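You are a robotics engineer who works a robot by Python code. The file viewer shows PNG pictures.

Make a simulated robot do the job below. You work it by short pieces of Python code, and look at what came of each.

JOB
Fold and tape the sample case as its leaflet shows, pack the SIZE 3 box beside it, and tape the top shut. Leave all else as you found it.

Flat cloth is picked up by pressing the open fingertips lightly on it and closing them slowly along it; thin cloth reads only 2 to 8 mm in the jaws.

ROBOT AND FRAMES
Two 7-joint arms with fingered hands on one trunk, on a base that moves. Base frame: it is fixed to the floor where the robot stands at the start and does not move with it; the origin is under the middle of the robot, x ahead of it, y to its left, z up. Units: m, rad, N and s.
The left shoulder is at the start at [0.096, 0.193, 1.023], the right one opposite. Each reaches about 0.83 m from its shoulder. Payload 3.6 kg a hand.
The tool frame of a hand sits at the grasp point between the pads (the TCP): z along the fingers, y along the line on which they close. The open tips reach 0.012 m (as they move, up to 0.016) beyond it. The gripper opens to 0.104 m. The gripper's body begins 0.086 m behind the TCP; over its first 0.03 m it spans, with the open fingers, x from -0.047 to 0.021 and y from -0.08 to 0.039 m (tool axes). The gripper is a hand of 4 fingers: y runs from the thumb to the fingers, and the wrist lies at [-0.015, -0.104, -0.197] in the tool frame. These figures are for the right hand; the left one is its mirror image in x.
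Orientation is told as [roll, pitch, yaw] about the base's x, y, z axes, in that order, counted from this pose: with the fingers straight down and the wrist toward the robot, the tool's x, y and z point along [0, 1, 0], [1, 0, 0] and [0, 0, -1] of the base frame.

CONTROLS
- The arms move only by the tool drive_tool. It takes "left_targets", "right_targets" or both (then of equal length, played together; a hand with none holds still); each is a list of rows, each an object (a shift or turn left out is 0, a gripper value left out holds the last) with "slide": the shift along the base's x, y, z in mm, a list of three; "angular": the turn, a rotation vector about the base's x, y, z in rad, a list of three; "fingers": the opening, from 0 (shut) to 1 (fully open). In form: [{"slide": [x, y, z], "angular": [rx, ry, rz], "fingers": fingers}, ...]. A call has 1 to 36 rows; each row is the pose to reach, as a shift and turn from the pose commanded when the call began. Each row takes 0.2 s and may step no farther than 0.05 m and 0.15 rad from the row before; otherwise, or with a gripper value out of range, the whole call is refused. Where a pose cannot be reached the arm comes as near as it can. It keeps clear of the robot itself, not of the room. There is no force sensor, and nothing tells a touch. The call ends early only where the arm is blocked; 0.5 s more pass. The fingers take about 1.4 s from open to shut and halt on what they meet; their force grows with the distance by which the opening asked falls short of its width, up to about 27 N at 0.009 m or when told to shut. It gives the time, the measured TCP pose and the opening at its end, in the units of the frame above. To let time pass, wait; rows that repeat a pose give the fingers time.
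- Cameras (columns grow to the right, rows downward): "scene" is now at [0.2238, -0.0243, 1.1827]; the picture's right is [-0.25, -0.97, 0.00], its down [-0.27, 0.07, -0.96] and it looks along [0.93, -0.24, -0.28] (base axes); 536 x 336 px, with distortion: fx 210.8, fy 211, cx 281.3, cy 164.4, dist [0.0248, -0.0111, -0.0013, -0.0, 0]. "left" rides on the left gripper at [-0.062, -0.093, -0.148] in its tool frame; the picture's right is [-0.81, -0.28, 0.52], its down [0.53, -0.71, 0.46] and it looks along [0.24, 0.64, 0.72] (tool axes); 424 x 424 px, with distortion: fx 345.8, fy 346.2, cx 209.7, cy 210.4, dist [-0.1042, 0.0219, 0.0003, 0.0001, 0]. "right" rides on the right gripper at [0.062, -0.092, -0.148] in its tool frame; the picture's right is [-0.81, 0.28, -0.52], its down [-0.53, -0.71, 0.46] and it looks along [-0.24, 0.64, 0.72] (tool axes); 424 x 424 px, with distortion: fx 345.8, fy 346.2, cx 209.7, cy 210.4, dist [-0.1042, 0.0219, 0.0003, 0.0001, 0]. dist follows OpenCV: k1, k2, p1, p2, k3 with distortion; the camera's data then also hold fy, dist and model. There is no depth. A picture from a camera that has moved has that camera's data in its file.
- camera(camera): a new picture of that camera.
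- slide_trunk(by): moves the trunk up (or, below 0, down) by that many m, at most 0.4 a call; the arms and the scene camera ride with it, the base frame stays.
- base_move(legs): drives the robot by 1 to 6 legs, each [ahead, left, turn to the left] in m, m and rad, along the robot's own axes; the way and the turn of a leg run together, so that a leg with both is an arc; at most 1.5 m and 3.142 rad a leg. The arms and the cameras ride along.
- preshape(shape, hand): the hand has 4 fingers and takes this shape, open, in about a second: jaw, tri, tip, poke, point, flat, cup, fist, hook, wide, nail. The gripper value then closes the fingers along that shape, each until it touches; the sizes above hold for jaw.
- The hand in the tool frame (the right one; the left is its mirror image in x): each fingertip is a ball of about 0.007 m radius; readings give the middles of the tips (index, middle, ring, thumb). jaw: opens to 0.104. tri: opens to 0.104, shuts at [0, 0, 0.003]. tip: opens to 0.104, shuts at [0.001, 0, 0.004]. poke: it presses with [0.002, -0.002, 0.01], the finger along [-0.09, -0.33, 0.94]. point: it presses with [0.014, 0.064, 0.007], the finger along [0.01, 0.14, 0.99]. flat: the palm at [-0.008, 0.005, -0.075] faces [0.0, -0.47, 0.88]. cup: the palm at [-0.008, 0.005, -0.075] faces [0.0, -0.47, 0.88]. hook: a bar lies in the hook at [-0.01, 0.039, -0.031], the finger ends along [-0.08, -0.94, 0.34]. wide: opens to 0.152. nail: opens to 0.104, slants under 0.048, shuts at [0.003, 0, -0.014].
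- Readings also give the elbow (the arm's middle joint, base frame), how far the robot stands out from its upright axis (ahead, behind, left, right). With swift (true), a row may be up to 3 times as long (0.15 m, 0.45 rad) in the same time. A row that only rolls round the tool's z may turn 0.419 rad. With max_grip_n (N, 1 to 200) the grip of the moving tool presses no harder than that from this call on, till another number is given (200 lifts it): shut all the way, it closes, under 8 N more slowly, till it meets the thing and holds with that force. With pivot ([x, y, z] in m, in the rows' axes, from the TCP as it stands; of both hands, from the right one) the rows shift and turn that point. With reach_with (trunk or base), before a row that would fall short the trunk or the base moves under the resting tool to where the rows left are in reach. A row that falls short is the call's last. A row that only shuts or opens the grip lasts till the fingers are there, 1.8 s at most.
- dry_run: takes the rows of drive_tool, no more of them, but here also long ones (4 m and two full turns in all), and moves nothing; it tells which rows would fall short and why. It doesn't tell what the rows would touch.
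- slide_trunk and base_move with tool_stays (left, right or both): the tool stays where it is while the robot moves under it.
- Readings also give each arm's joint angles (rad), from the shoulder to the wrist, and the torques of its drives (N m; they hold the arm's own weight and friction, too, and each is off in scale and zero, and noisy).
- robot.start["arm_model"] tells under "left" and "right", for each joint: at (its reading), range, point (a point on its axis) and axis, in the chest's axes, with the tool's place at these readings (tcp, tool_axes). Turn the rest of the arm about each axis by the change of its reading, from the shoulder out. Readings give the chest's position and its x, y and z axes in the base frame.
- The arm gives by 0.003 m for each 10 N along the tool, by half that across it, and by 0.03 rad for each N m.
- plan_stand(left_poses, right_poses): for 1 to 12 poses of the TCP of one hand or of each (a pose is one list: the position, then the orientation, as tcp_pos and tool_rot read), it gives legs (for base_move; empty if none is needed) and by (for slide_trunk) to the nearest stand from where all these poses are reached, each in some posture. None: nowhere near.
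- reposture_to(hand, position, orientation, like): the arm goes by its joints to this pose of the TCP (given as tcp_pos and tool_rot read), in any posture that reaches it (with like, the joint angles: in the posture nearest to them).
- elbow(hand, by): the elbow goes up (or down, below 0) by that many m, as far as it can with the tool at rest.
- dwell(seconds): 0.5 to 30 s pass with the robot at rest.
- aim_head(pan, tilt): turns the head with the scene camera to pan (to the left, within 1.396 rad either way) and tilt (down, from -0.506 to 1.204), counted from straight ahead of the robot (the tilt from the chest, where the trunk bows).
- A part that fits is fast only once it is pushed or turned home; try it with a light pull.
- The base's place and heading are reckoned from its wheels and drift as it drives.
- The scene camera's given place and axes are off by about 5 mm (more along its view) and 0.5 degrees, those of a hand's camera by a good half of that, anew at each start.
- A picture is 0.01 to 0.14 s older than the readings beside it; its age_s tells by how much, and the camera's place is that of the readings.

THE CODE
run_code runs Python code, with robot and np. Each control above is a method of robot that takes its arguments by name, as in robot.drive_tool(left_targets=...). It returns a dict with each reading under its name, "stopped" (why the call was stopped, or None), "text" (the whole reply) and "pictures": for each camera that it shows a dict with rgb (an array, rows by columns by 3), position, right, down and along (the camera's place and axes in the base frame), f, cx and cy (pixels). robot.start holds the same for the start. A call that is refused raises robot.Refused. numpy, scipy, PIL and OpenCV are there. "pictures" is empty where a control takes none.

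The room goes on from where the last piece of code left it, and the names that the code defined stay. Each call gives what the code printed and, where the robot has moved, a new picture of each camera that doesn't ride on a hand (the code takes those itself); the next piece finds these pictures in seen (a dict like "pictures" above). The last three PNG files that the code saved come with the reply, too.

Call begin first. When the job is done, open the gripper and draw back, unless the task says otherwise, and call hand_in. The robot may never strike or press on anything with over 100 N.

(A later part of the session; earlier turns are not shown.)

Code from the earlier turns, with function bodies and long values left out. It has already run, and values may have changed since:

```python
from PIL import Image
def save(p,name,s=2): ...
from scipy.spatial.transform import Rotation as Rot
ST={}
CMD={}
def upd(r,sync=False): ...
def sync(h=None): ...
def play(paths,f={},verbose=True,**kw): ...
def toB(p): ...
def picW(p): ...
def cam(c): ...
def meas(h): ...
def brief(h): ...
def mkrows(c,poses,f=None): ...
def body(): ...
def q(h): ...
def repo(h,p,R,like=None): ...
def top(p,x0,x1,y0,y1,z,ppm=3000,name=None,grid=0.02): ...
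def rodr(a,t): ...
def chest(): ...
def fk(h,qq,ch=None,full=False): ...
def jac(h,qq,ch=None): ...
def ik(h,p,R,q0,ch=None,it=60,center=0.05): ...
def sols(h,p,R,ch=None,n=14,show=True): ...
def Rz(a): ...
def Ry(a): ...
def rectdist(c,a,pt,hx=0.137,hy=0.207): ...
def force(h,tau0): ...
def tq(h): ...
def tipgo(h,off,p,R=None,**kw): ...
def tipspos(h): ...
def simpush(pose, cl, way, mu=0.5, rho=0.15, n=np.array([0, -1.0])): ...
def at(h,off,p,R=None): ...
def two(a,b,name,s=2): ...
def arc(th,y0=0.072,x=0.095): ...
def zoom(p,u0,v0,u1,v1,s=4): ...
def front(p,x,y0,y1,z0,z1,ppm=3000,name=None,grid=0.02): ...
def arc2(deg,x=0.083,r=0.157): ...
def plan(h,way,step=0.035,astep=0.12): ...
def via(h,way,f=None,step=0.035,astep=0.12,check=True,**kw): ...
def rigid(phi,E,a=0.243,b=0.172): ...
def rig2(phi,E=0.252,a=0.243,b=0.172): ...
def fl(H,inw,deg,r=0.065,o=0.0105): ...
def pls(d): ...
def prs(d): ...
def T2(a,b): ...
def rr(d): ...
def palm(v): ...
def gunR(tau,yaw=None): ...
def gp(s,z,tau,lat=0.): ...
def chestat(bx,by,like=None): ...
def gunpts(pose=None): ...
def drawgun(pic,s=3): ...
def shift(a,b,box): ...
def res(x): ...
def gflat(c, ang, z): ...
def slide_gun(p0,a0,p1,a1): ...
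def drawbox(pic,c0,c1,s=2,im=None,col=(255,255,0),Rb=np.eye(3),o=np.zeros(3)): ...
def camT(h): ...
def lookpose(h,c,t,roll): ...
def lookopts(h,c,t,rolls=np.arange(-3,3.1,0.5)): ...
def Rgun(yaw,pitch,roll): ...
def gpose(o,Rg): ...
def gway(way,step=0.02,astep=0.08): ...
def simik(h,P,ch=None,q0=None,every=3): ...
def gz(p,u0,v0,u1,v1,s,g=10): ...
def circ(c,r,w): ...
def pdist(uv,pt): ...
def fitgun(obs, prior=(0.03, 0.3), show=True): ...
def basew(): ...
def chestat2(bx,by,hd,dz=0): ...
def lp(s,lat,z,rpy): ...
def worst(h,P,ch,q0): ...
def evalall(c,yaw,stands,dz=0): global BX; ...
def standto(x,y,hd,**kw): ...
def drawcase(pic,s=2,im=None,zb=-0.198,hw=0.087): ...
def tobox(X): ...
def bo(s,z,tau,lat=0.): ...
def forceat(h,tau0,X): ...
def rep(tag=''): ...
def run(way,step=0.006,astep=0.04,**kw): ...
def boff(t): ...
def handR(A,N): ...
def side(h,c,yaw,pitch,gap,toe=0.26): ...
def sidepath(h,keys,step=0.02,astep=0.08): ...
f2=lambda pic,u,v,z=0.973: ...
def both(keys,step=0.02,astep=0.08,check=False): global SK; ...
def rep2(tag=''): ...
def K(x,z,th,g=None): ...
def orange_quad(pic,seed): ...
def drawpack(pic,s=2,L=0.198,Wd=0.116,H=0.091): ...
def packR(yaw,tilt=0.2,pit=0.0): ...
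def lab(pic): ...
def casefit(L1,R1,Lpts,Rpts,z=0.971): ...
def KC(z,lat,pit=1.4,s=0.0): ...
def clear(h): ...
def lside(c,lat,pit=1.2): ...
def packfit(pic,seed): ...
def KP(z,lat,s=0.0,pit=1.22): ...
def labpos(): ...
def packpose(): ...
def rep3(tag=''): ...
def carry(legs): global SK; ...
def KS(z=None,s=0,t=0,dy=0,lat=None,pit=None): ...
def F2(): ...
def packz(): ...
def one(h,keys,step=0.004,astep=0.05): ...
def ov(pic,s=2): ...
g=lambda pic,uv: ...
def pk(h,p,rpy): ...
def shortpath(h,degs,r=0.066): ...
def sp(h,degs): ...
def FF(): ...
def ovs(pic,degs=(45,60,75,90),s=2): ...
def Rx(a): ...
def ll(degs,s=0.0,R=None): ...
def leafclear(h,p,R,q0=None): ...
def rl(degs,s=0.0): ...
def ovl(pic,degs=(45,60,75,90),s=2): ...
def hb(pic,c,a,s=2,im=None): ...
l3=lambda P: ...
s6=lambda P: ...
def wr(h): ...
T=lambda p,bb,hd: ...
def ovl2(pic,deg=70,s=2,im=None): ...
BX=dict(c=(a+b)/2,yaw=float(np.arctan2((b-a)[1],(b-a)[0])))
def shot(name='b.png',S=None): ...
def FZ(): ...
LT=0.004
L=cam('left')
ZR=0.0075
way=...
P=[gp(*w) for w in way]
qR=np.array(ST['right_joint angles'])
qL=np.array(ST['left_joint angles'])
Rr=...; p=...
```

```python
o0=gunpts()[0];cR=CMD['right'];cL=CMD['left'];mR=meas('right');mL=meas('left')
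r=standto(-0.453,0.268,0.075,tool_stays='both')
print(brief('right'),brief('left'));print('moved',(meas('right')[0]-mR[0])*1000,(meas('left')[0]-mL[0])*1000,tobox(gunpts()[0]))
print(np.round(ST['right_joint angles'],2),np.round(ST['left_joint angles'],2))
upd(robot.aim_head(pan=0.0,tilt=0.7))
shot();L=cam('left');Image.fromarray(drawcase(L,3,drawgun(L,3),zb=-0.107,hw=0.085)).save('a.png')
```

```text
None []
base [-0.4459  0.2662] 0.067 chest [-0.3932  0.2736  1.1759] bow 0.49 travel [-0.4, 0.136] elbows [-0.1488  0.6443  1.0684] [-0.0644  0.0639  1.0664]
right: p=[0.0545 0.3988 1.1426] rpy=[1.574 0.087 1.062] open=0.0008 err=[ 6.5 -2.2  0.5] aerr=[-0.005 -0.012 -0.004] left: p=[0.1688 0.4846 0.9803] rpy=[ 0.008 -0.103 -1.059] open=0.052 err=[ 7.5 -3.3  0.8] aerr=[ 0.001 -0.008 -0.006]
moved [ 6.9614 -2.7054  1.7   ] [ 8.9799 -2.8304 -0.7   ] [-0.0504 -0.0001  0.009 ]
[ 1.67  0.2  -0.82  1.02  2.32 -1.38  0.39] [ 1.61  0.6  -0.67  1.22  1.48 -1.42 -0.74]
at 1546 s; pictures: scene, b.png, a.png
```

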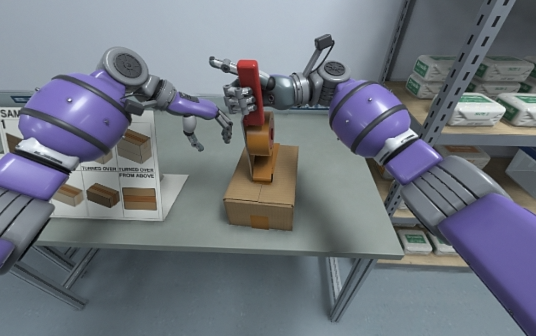

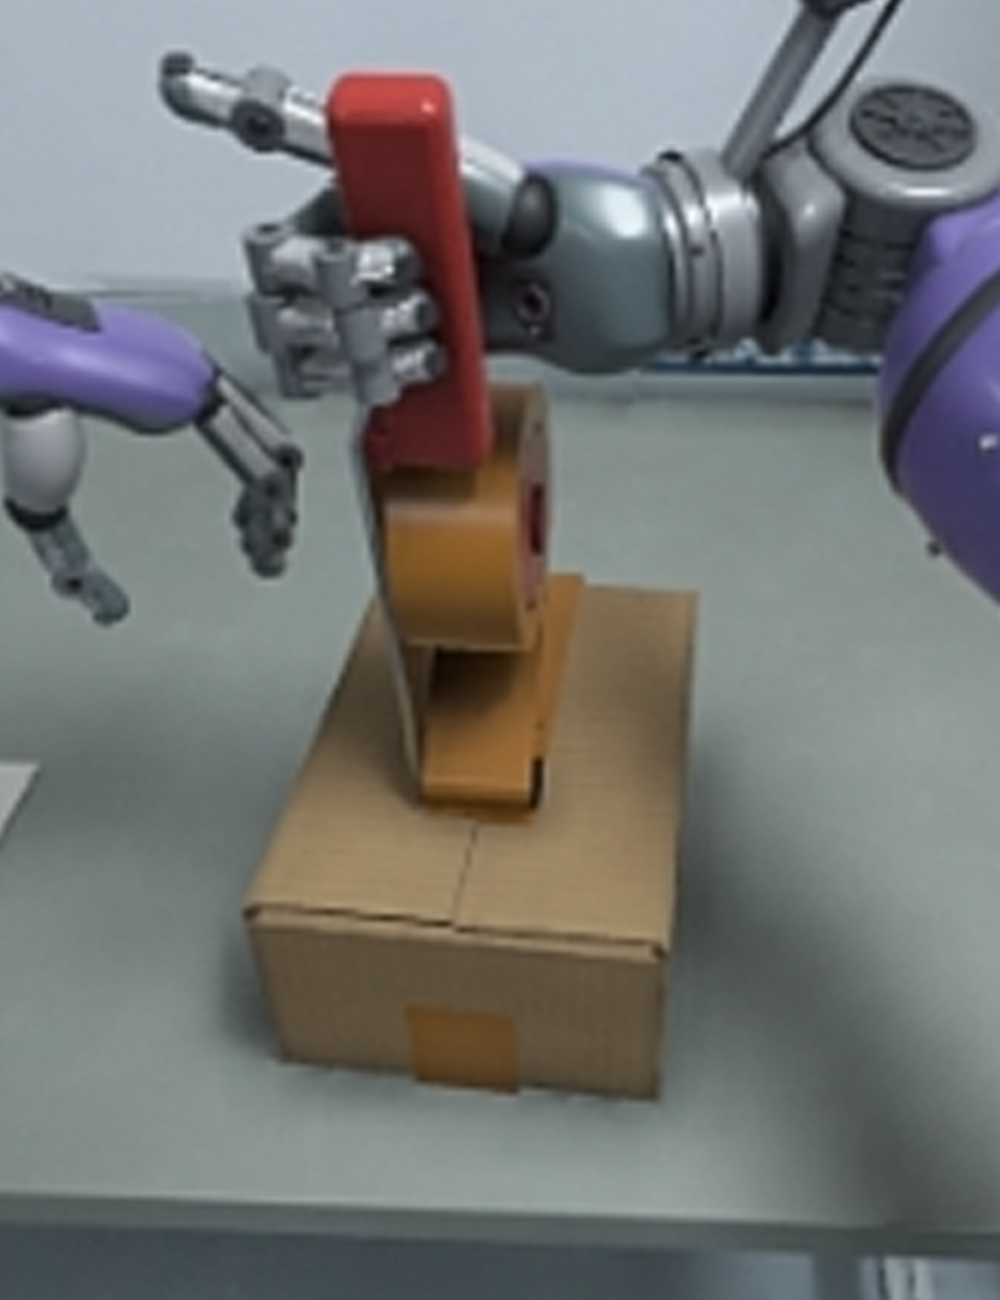

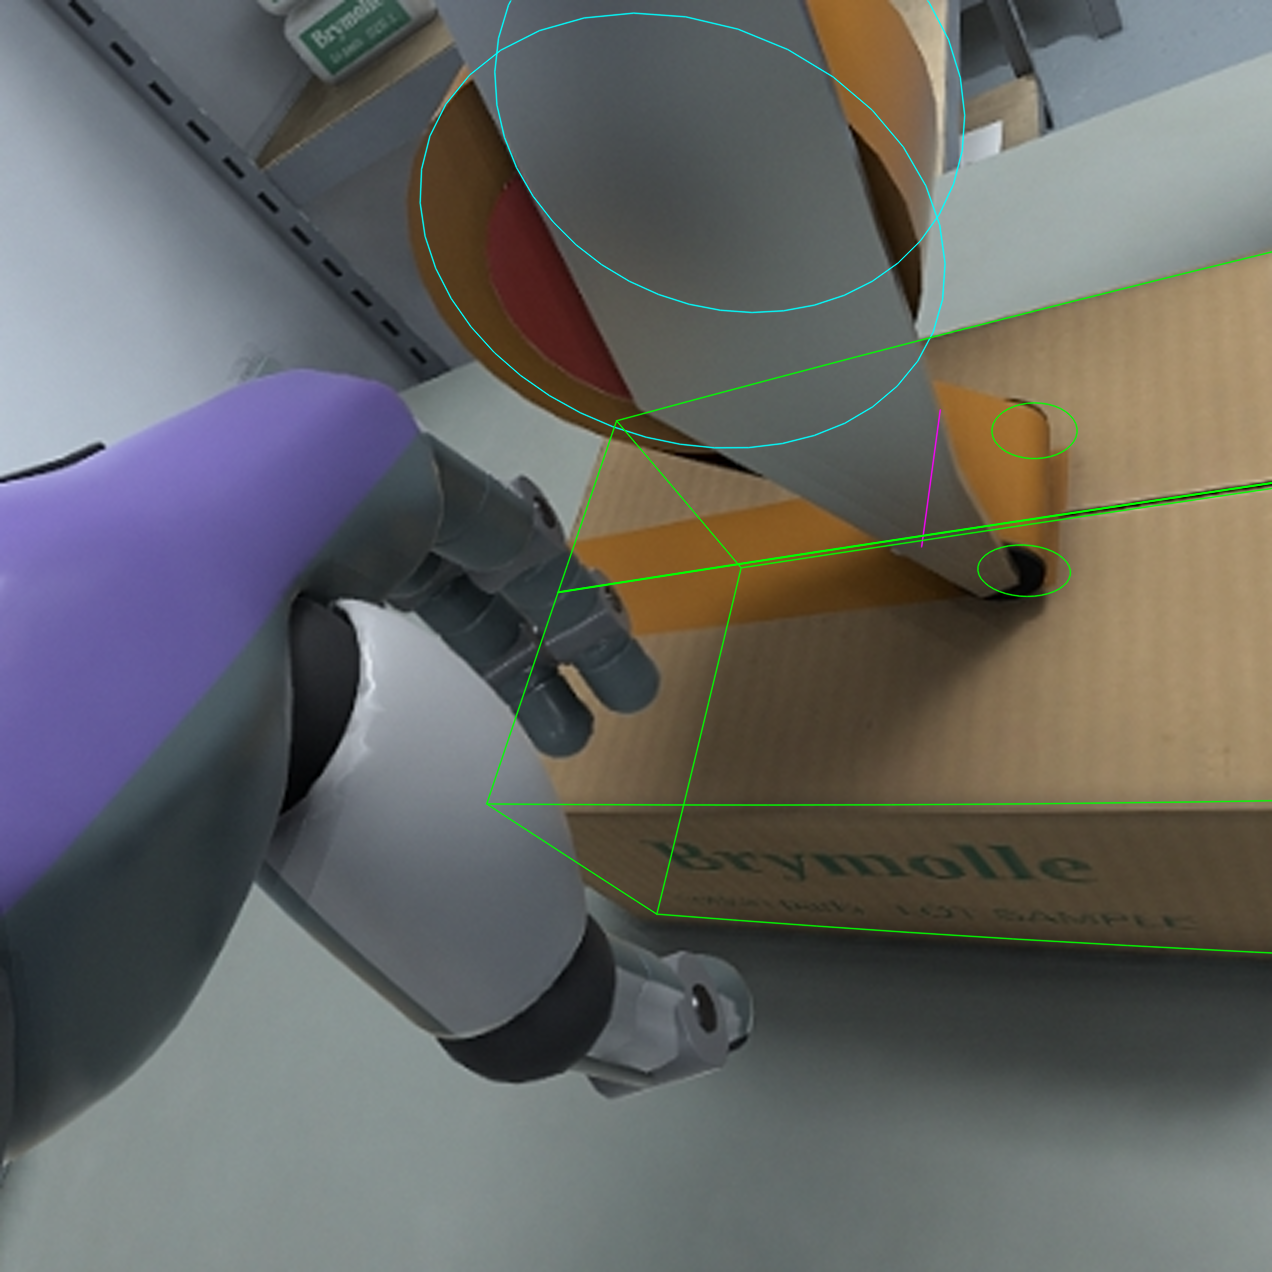

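```python
BX['c']=BX['c']+[0.005,-0.002,0]
sync();Tn=np.array(ST['right_joint torques'])
play({'right':[CMD['right']]});print(forceat('right',Tn,gunpts()[0]).round(1),tobox(gunpts()[0]))
p,Rr=lp(-0.05,0.17,0.075,[0,-0.2,-1.2]);print(leafclear('left',p,Rr))
via('left',[(p,Rr)],step=0.02)
L=cam('left');PL1=(L,meas('right'));Image.fromarray(drawcase(L,3,drawgun(L,3),zb=-0.107,hw=0.085)).save('a.png')
```

```text
right: p=[0.0548 0.3989 1.1427] rpy=[1.57  0.087 1.06 ] open=0.0008 err=[-0.   0.1 -0.3] aerr=[-0.005 -0.002 -0.001]
[-0.5  0.5  0.5] [-0.0544  0.0012  0.0094]
([0.127, 0.086], array([0.11, 0.67, 1.14]), 0.55, 0.0)
left: p=[0.1368 0.5296 0.9644] rpy=[ 0.    -0.205 -1.249] open=0.052 err=[-1.6  2.2 -0.1] aerr=[-0.005 -0.002  0.003]
at 1547 s; pictures: scene, a.png
```

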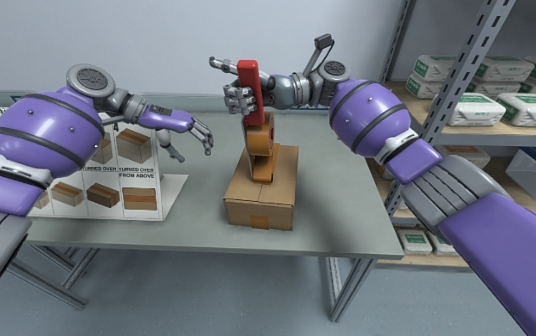

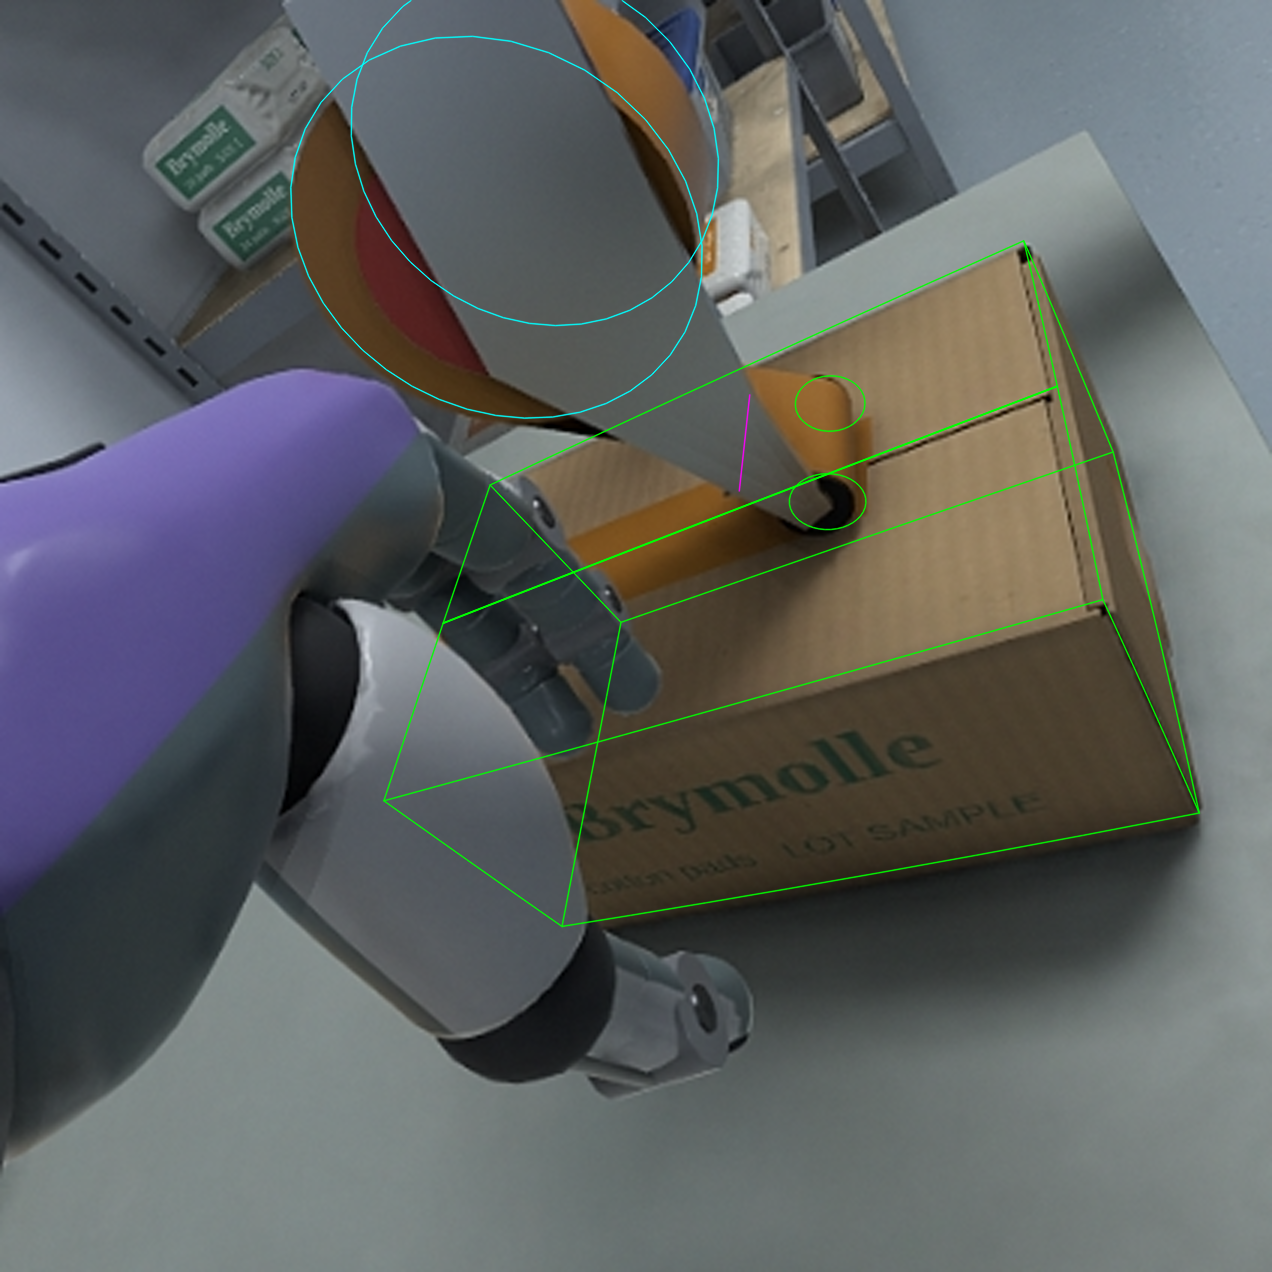

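```python
BX['c']=BX['c']+[0.0,0.003,0]
obs=[(PL1[0],PL1[1],1.0,{'RL':l3([(292,195),(299,262),(338,340),(400,396),(480,421),(560,431),(322,112)]),'RR':l3([(640,36),(689,110),(709,175)]),'rL':l3([(854,505),(843,527),(815,535),(845,484)]),'rR':l3([(828,376),(850,402)])})]
GR,GO=fitgun(obs,prior=(0.003,0.02))
o,Rg=gunpts();print(tobox(o),Rot.from_matrix(Rg@gunR(11).T).as_rotvec())
Image.fromarray(drawcase(L,3,drawgun(L,3),zb=-0.107,hw=0.085)[0:700,250:1150]).save('a.png')
oc=tobox(gunpts(CMD['right'])[0]);print(oc)
T0R=np.array(ST['right_joint torques'])
s0=oc[0];
for dz in (0.004,0.002,0.0,-0.002,-0.004):
    run([(s0,oc[2]+dz,12,0.0)],step=0.002);rep(str(round(oc[2]+dz,4)))
```

```text
dx [ 0.0035  0.0039  0.0023 -0.0132  0.0007 -0.0032] res [ 1.   1.1 -0.2 -1.2  0.6 -2.3 -0.5 -0.4  1.2 -0.3  0.8  0.1 -0.5 -0.7
 -2.3  1.1  1.2  1.3  0.8 -0.7  0.  -0.2] sd [0.0008 0.0009 0.0012 0.018  0.0156 0.0108]
[-0.0497 -0.0042  0.0067] [-0.0084 -0.0125  0.0068]
[-0.0502 -0.0031  0.0068]
0.0108 roller [-52.   -1.4  10.4] FR [-0.1  0.  -2.8] aerr [-0.003  0.003  0.001] FL [ 3.5 -5.9 -6.3] open 0.0008 tips [-4.6 31.4 -6.2 27.2 -5.1 22. ]
0.0088 roller [-52.8  -1.3   8.7] FR [ 0.1 -0.6 -2.2] aerr [-0.003  0.003  0.001] FL [ 3.6 -6.2 -6.6] open 0.0008 tips [-4.6 31.4 -6.2 27.2 -5.1 22. ]
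0.0068 roller [-53.1   0.1   7.3] FR [ 0.2 -0.8 -1.6] aerr [-0.003  0.003 -0.001] FL [ 3.4 -6.2 -6.5] open 0.0008 tips [-4.6 31.4 -6.2 27.2 -5.1 22. ]
0.0048 roller [-50.6  -0.8   5.9] FR [-0.6 -0.4  2.1] aerr [-0.005 -0.001  0.   ] FL [ 3.2 -5.6 -6. ] open 0.0008 tips [-4.6 31.4 -6.2 27.2 -5.1 22. ]
0.0028 roller [-50.2  -2.5   6.2] FR [-1.3  0.1  6.1] aerr [-0.006 -0.011 -0.002] FL [ 3.4 -6.1 -6.5] open 0.0008 tips [-4.6 31.4 -6.2 27.2 -5.1 22. ]
at 1551 s; pictures: scene, a.png
```

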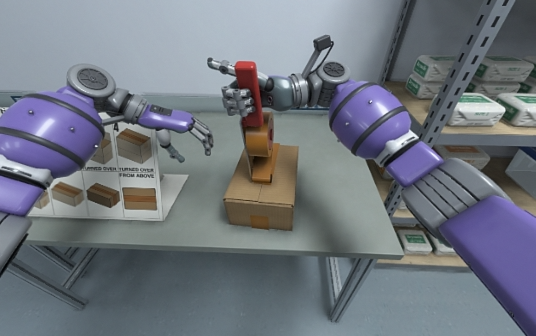

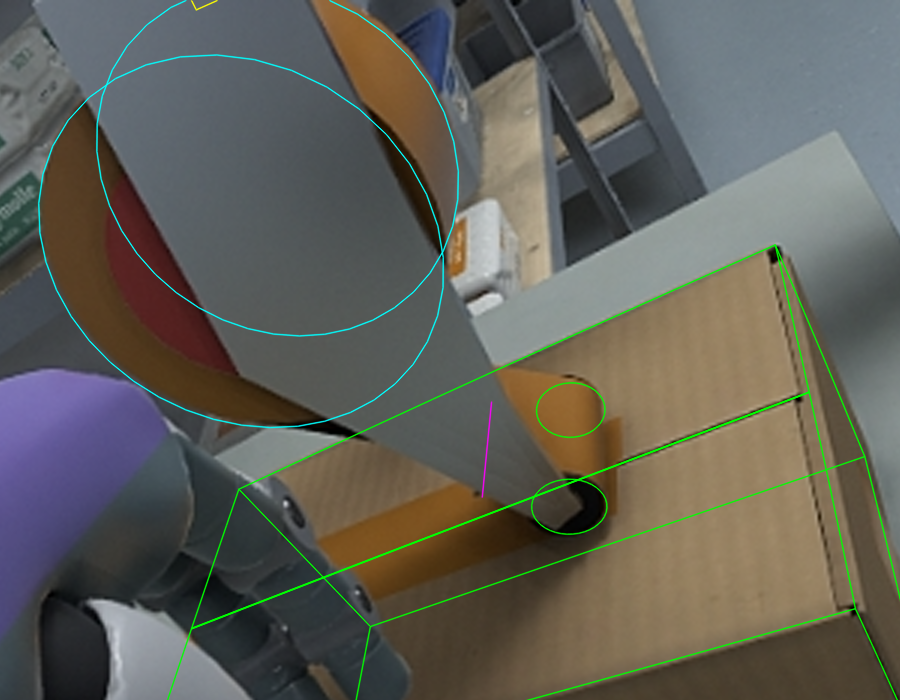

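```python
LT=0.001
for s,z,t in ((-0.068,0.002,16),(-0.085,0.0005,22),(-0.10,-0.0015,28),(-0.116,-0.0035,35)):
    ok=run([(s,z,t,LT)],step=0.004,astep=0.03);rep(str(s))
    if not ok: break
print(np.round(ST['right_joint angles'],2))
shot();L=cam('left');Image.fromarray(drawcase(L,3,drawgun(L,3),zb=-0.107,hw=0.085)).save('a.png')
```

```text
-0.068 roller [-64.2   0.1   4.8] FR [-0.  -0.6  6.3] aerr [-0.003 -0.021  0.003] FL [ 3.5 -6.4 -6.9] open 0.0011 tips [-5.6 32.2 -6.2 27.2 -5.1 22. ]
-0.085 roller [-80.   -0.7   4.1] FR [ 0.3 -2.2  8.2] aerr [-0.008 -0.027 -0.003] FL [ 3.4 -6.5 -6.6] open 0.0011 tips [-4.8 33.5 -6.2 27.2 -5.1 22. ]
-0.1 roller [-95.5  -0.3   3.6] FR [-1.1 -2.9  9.2] aerr [-0.004 -0.034 -0.001] FL [ 3.7 -6.1 -6.9] open 0.0005 tips [-5.8 33.  -6.2 27.2 -5.4 21.9]
-0.116 roller [-110.6   -2.     2.2] FR [-2.5 -3.8 12.4] aerr [-0.004 -0.036 -0.004] FL [ 3.5 -6.3 -6.8] open 0.0005 tips [-5.5 33.6 -6.2 27.2 -6.  21.9]
[ 1.44  0.46 -0.91  1.91  1.96 -0.98  0.48]
at 1557 s; pictures: scene, b.png, a.png
```

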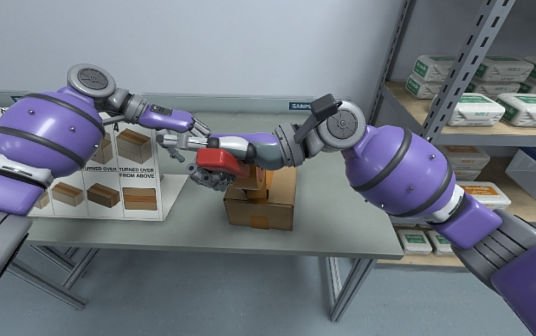

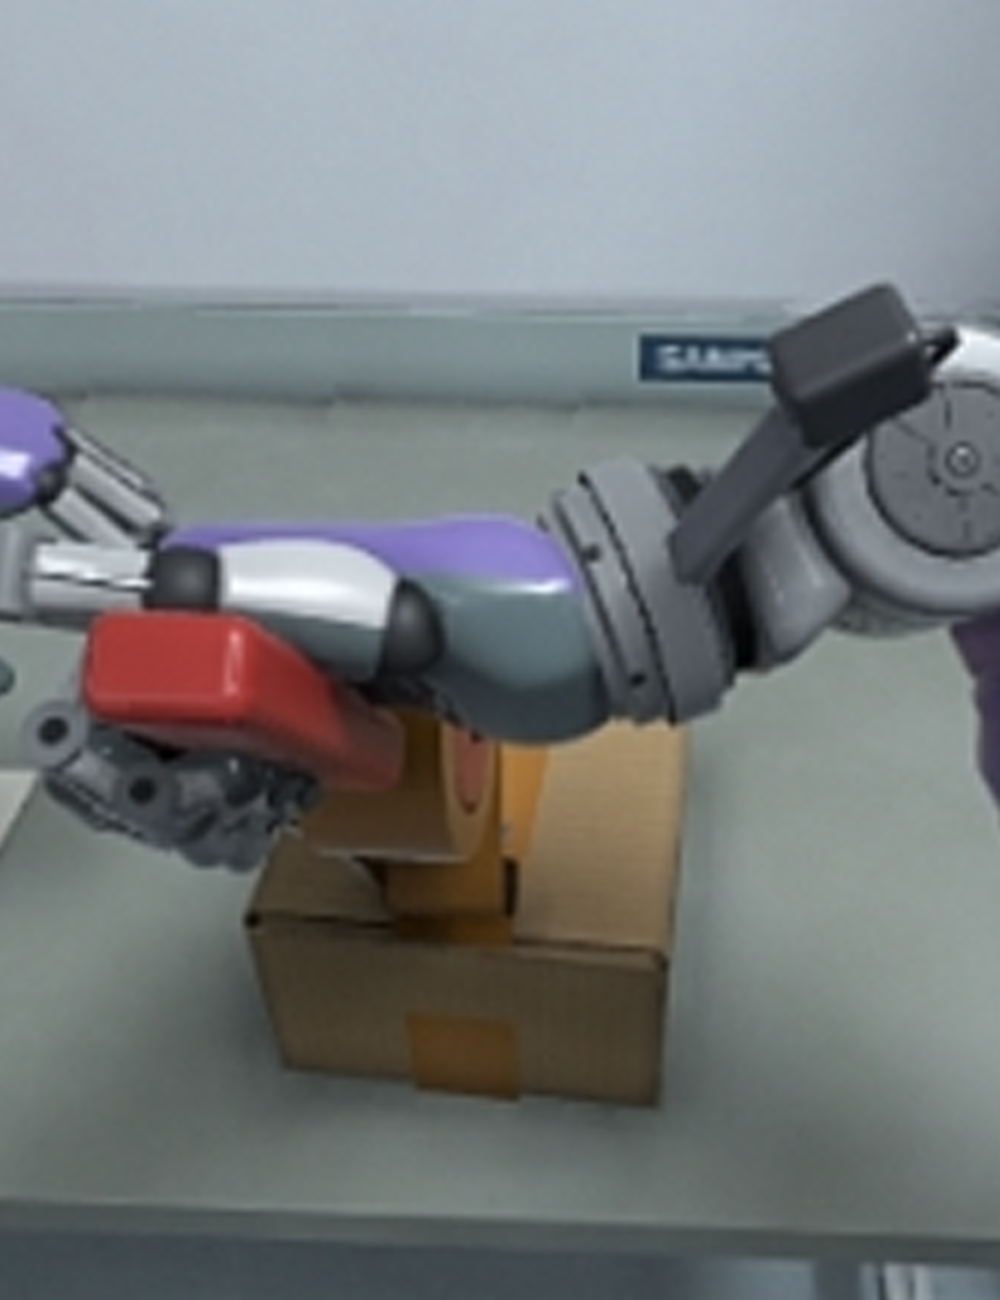

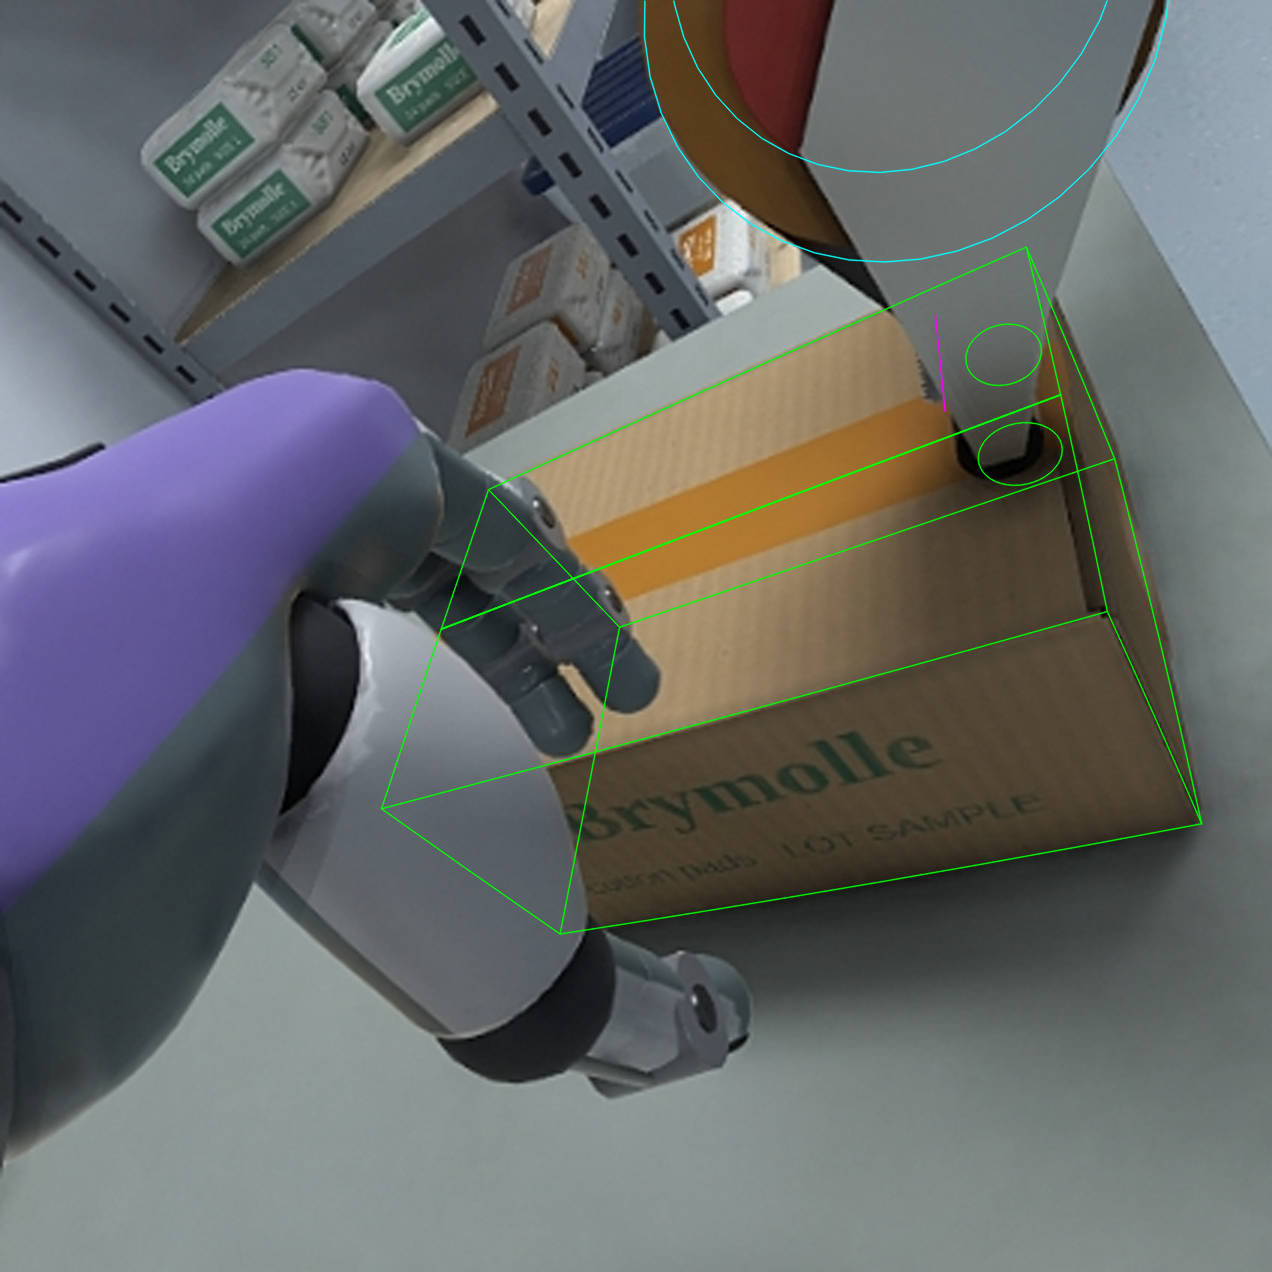

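```python
run([(-0.124,-0.003,37,LT)],step=0.003,astep=0.03);rep()
RLh=[0,0,-1.25]
via('left',[lp(-0.02,0.10,0.07,[0,-0.1,-1.25]),lp(-0.003,0.004,0.06,RLh),lp(-0.003,0.004,0.025,RLh)],step=0.02)
T0L=np.array(ST['left_joint torques']);print(tobox(tipspos('left')).round(3))
for z in (0.012,0.008,0.005,0.002,0.0,-0.002,-0.004):
    play({'left':plan('left',[lp(-0.003,0.004,z,RLh)],step=0.006)},verbose=False);f=force('left',T0L);print(z,f.round(1),(tobox(tipspos('left'))[:,2]*1000).round(1))
    if f[2]>17: break
ZL=z;rep()
L=cam('left');Image.fromarray(drawcase(L,3,drawgun(L,3),zb=-0.107,hw=0.085)).save('a.png')
```

```text
roller [-120.3   -1.1    2.4] FR [-2.6 -4.5 12.3] aerr [-0.01  -0.031 -0.001] FL [ 3.4 -5.9 -6.2] open 0.0005 tips [-5.5 33.6 -6.2 27.2 -6.  21.9]
left: p=[0.1774 0.3639 0.9153] rpy=[-0.    -0.001 -1.305] open=0.052 err=[0.7 1.7 0.8] aerr=[-0.001 -0.    -0.003]
[[ 0.002 -0.027  0.021]
 [ 0.018 -0.022  0.023]
 [ 0.034 -0.018  0.026]
 [-0.013  0.038  0.023]]
0.012 [ 0.7 -0.2 -0.8] [ 7.8  9.2 11.8  9. ]
0.008 [-0.1  1.6  7. ] [ 7.8  9.7 11.9  9. ]
0.005 [-1.7  1.7 11.8] [ 7.7  7.4 11.8  9.2]
0.002 [-1.   2.3 16.1] [ 8.   8.8 11.1  9. ]
0.0 [ 1.2  3.3 20.9] [ 7.9  8.2 11.7  8.8]
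 roller [-121.1   -1.3    2. ] FR [-2.8 -5.1 11.7] aerr [-0.002 -0.031 -0.003] FL [ 1.   3.3 20.9] open 0.0005 tips [-6.3 32.2 -6.2 27.2 -6.  21.9]
at 1564 s; pictures: scene, a.png
```

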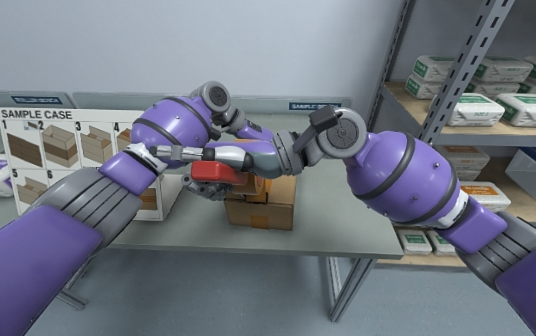

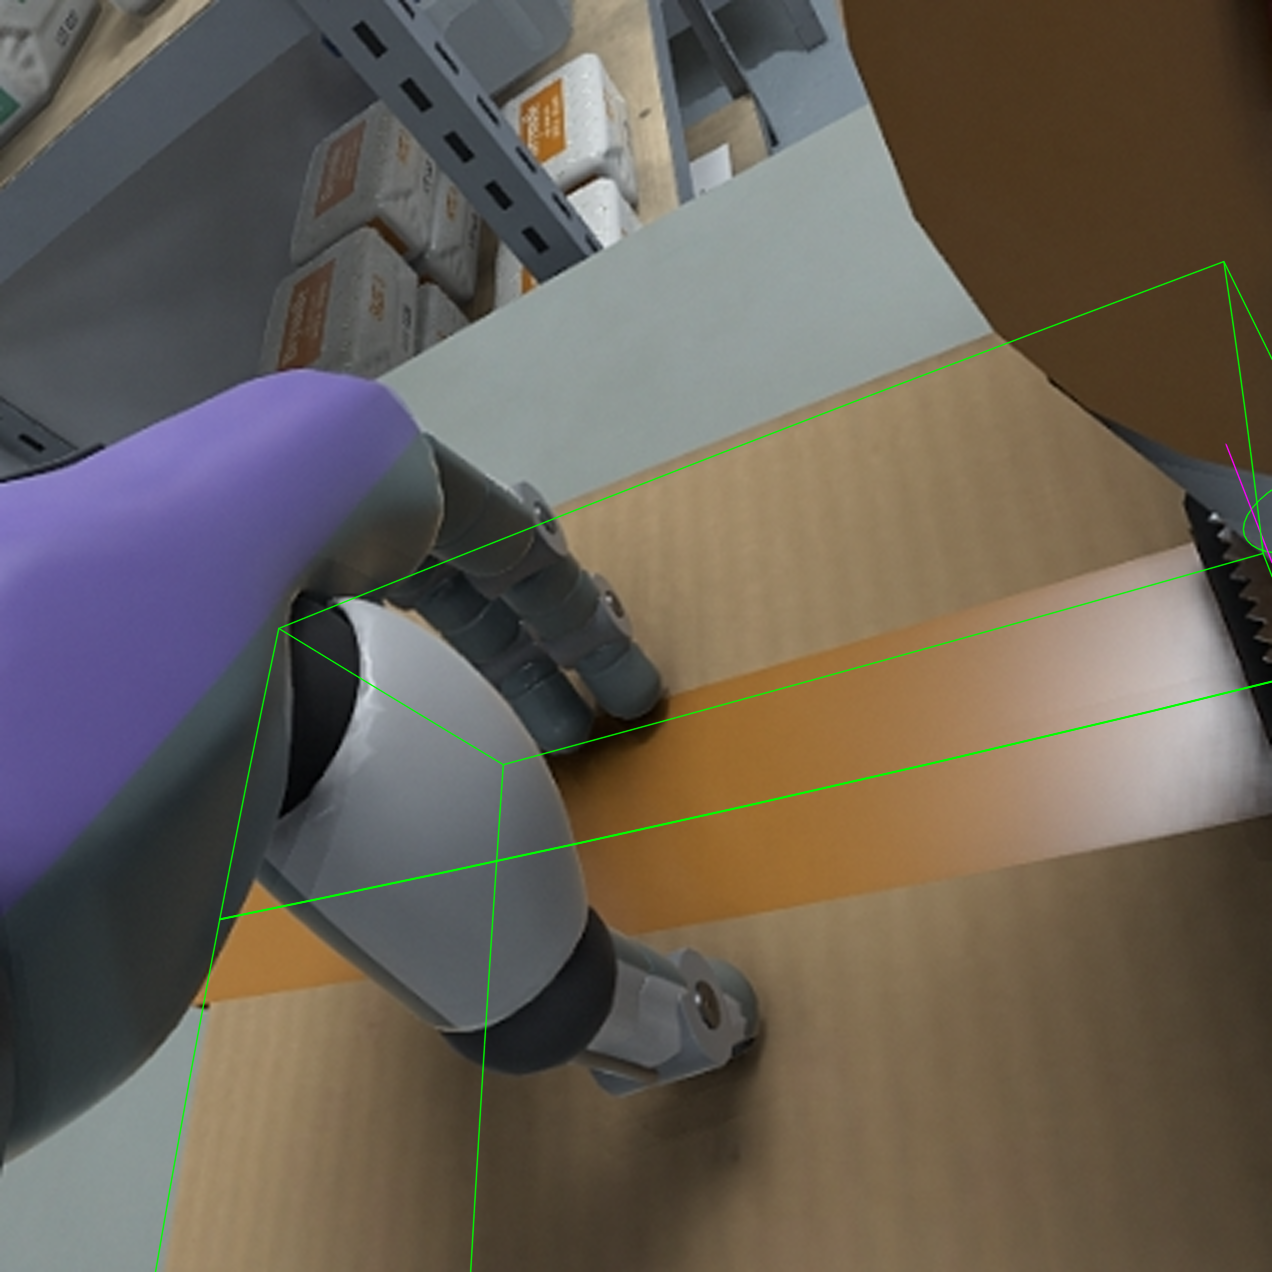

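```python
LT=0.0
for s,z,t in ((-0.131,-0.002,45),(-0.139,-0.001,54),(-0.143,-0.006,61),(-0.143,-0.016,68)):
    ok=run([(s,z,t,LT)],step=0.003,astep=0.035);rep(str((s,z,t)))
    if not ok: break
T0R=np.array(ST['right_joint torques'])
if ok:
    for s in (-0.139,-0.136,-0.133,-0.130,-0.127,-0.124):
        run([(s,-0.018,70,LT)],step=0.002);rep(str(s))
        if FZ()[0]<-5: break
SW=s;print(np.round(ST['right_joint angles'],2))
shot();L=cam('left');Image.fromarray(drawcase(L,3,drawgun(L,3),zb=-0.107,hw=0.085)).save('a.png')
```

```text
(-0.131, -0.002, 45) roller [-131.9   -2.1   -1.5] FR [-5.5 -6.1  6.9] aerr [-0.004 -0.002 -0.005] FL [ 0.   1.6 19.7] open 0.0005 tips [-6.3 32.2 -6.2 27.2 -5.3 23.5]
(-0.139, -0.001, 54) roller [-141.7   -1.6   -2.3] FR [-6.6 -8.1  7.6] aerr [ 0.002  0.003 -0.002] FL [-0.1  2.3 19.8] open 0.0005 tips [-6.3 32.2 -6.2 27.2 -5.3 23.5]
(-0.143, -0.006, 61) roller [-143.4   -2.    -7.9] FR [-4.7 -5.7  3.7] aerr [-0.003  0.001 -0.005] FL [-0.3  1.8 19.1] open 0.0005 tips [-6.3 32.2 -6.2 27.2 -5.3 23.5]
(-0.143, -0.016, 68) roller [-144.1   -0.1  -15.8] FR [-3.1 -4.3  1.4] aerr [ 0.001 -0.001 -0.006] FL [ 0.6  3.  19.8] open 0.0005 tips [-6.3 32.2 -6.2 27.2 -5.3 23.5]
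-0.139 roller [-141.1   -0.6  -21.1] FR [ 0.6  1.4 -0.6] aerr [-0.002  0.007 -0.007] FL [ 0.6  2.3 19.7] open 0.0005 tips [-6.3 32.2 -6.2 27.2 -5.3 23.5]
-0.136 roller [-138.1   -2.   -20. ] FR [ 0.3  0.8 -0.3] aerr [ 0.     0.006 -0.006] FL [ 1.1  2.6 19.7] open 0.0005 tips [-6.3 32.2 -6.2 27.2 -5.3 23.5]
-0.133 roller [-134.7    1.1  -20.5] FR [ 0.8  0.5 -0.7] aerr [-0.002  0.007 -0.006] FL [ 0.9  2.8 20. ] open 0.0005 tips [-6.3 32.2 -6.2 27.2 -5.3 23.5]
-0.13 roller [-131.7    0.4  -18.5] FR [-2.2  1.2 -0.9] aerr [-0.004  0.002 -0.007] FL [ 1.7  2.6 18.3] open 0.0005 tips [-6.3 32.2 -6.2 27.2 -5.3 23.5]
-0.127 roller [-130.2   -0.6  -18.7] FR [-5.  -0.1  0.6] aerr [-0.002  0.006 -0.007] FL [ 2.4  2.5 19.1] open 0.0005 tips [-6.3 32.2 -6.2 27.2 -5.3 23.5]
[ 1.24  0.58 -1.23  2.3   1.16 -0.74  0.44]
at 1575 s; pictures: scene, b.png, a.png
```

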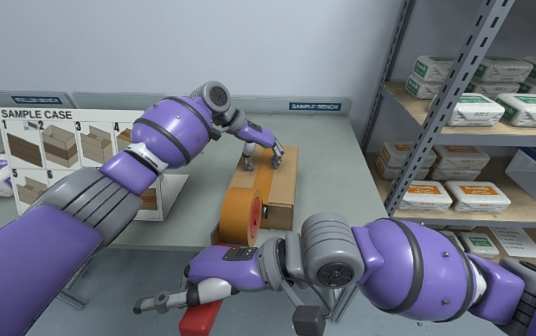

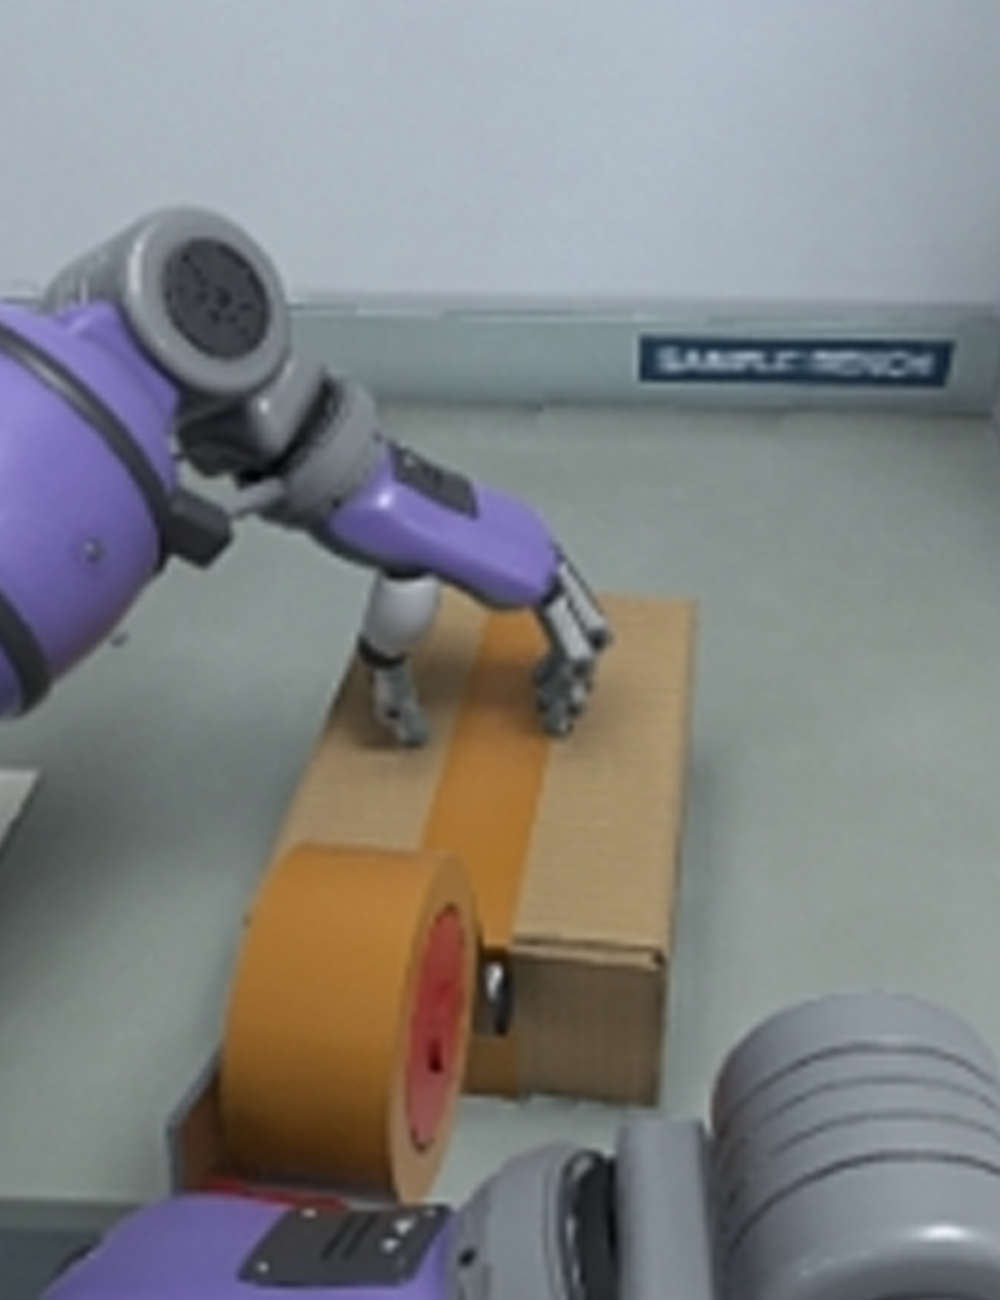

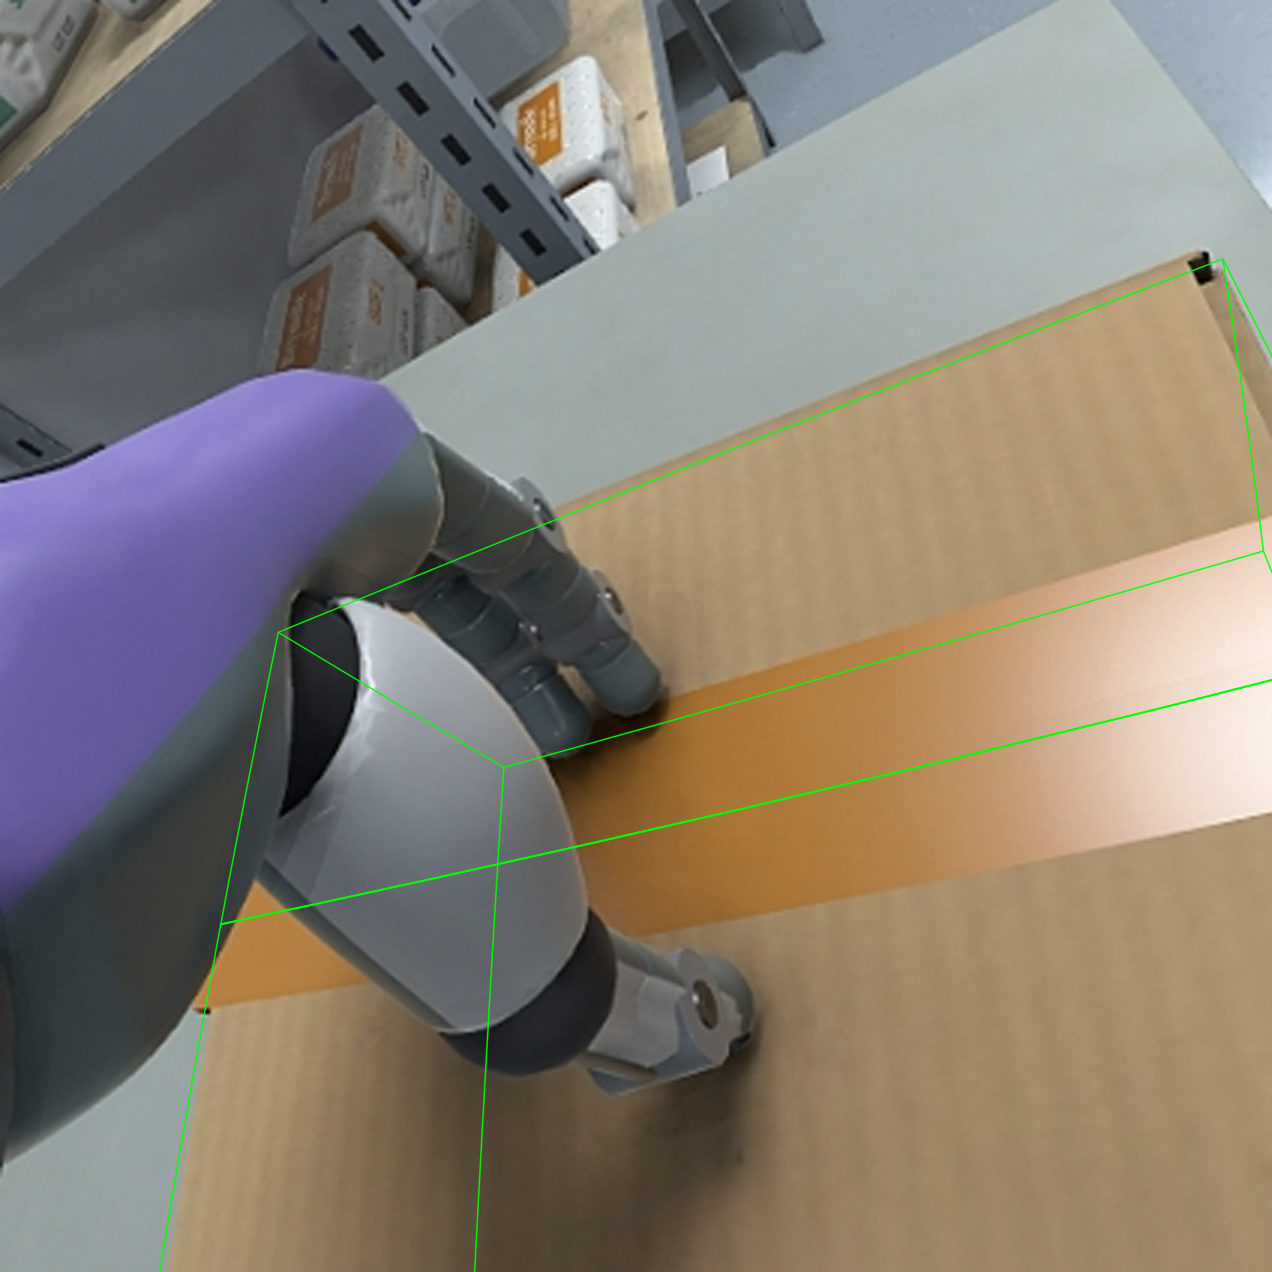

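```python
for z in (-0.026,-0.034,-0.042,-0.051):
    run([(-0.126,z,71,LT)],step=0.003);rep(str(z))
upd(robot.dwell(seconds=0.6))
upd(robot.aim_head(pan=0.0,tilt=0.75))
shot()
R=cam('right');save(R,'a.png')
```

```text
-0.026 roller [-130.3    2.1  -28.6] FR [-3.1  2.6 -1.5] aerr [-0.002  0.013 -0.001] FL [ 2.4  1.9 19.5] open 0.0005 tips [-6.3 32.2 -6.2 27.2 -5.8 24.3]
-0.034 roller [-128.6    0.5  -37.7] FR [-4.3  1.9 -0.8] aerr [-0.003  0.016 -0.001] FL [ 2.6  1.9 18.9] open 0.0005 tips [-6.3 32.2 -6.2 27.2 -5.7 25.1]
-0.042 roller [-129.3   -1.1  -46.3] FR [-3.2  1.9 -1.3] aerr [-0.002  0.014 -0.004] FL [ 3.   1.9 18.5] open 0.0005 tips [-6.3 32.2 -6.2 27.2 -5.7 25.1]
-0.051 roller [-129.6    0.   -55.6] FR [-2.9  1.8 -1.1] aerr [-0.004  0.014 -0.004] FL [ 3.5  1.5 18.3] open 0.0005 tips [-6.3 32.2 -6.2 27.2 -5.7 25.1]
at 1580 s; pictures: scene, b.png, a.png
```

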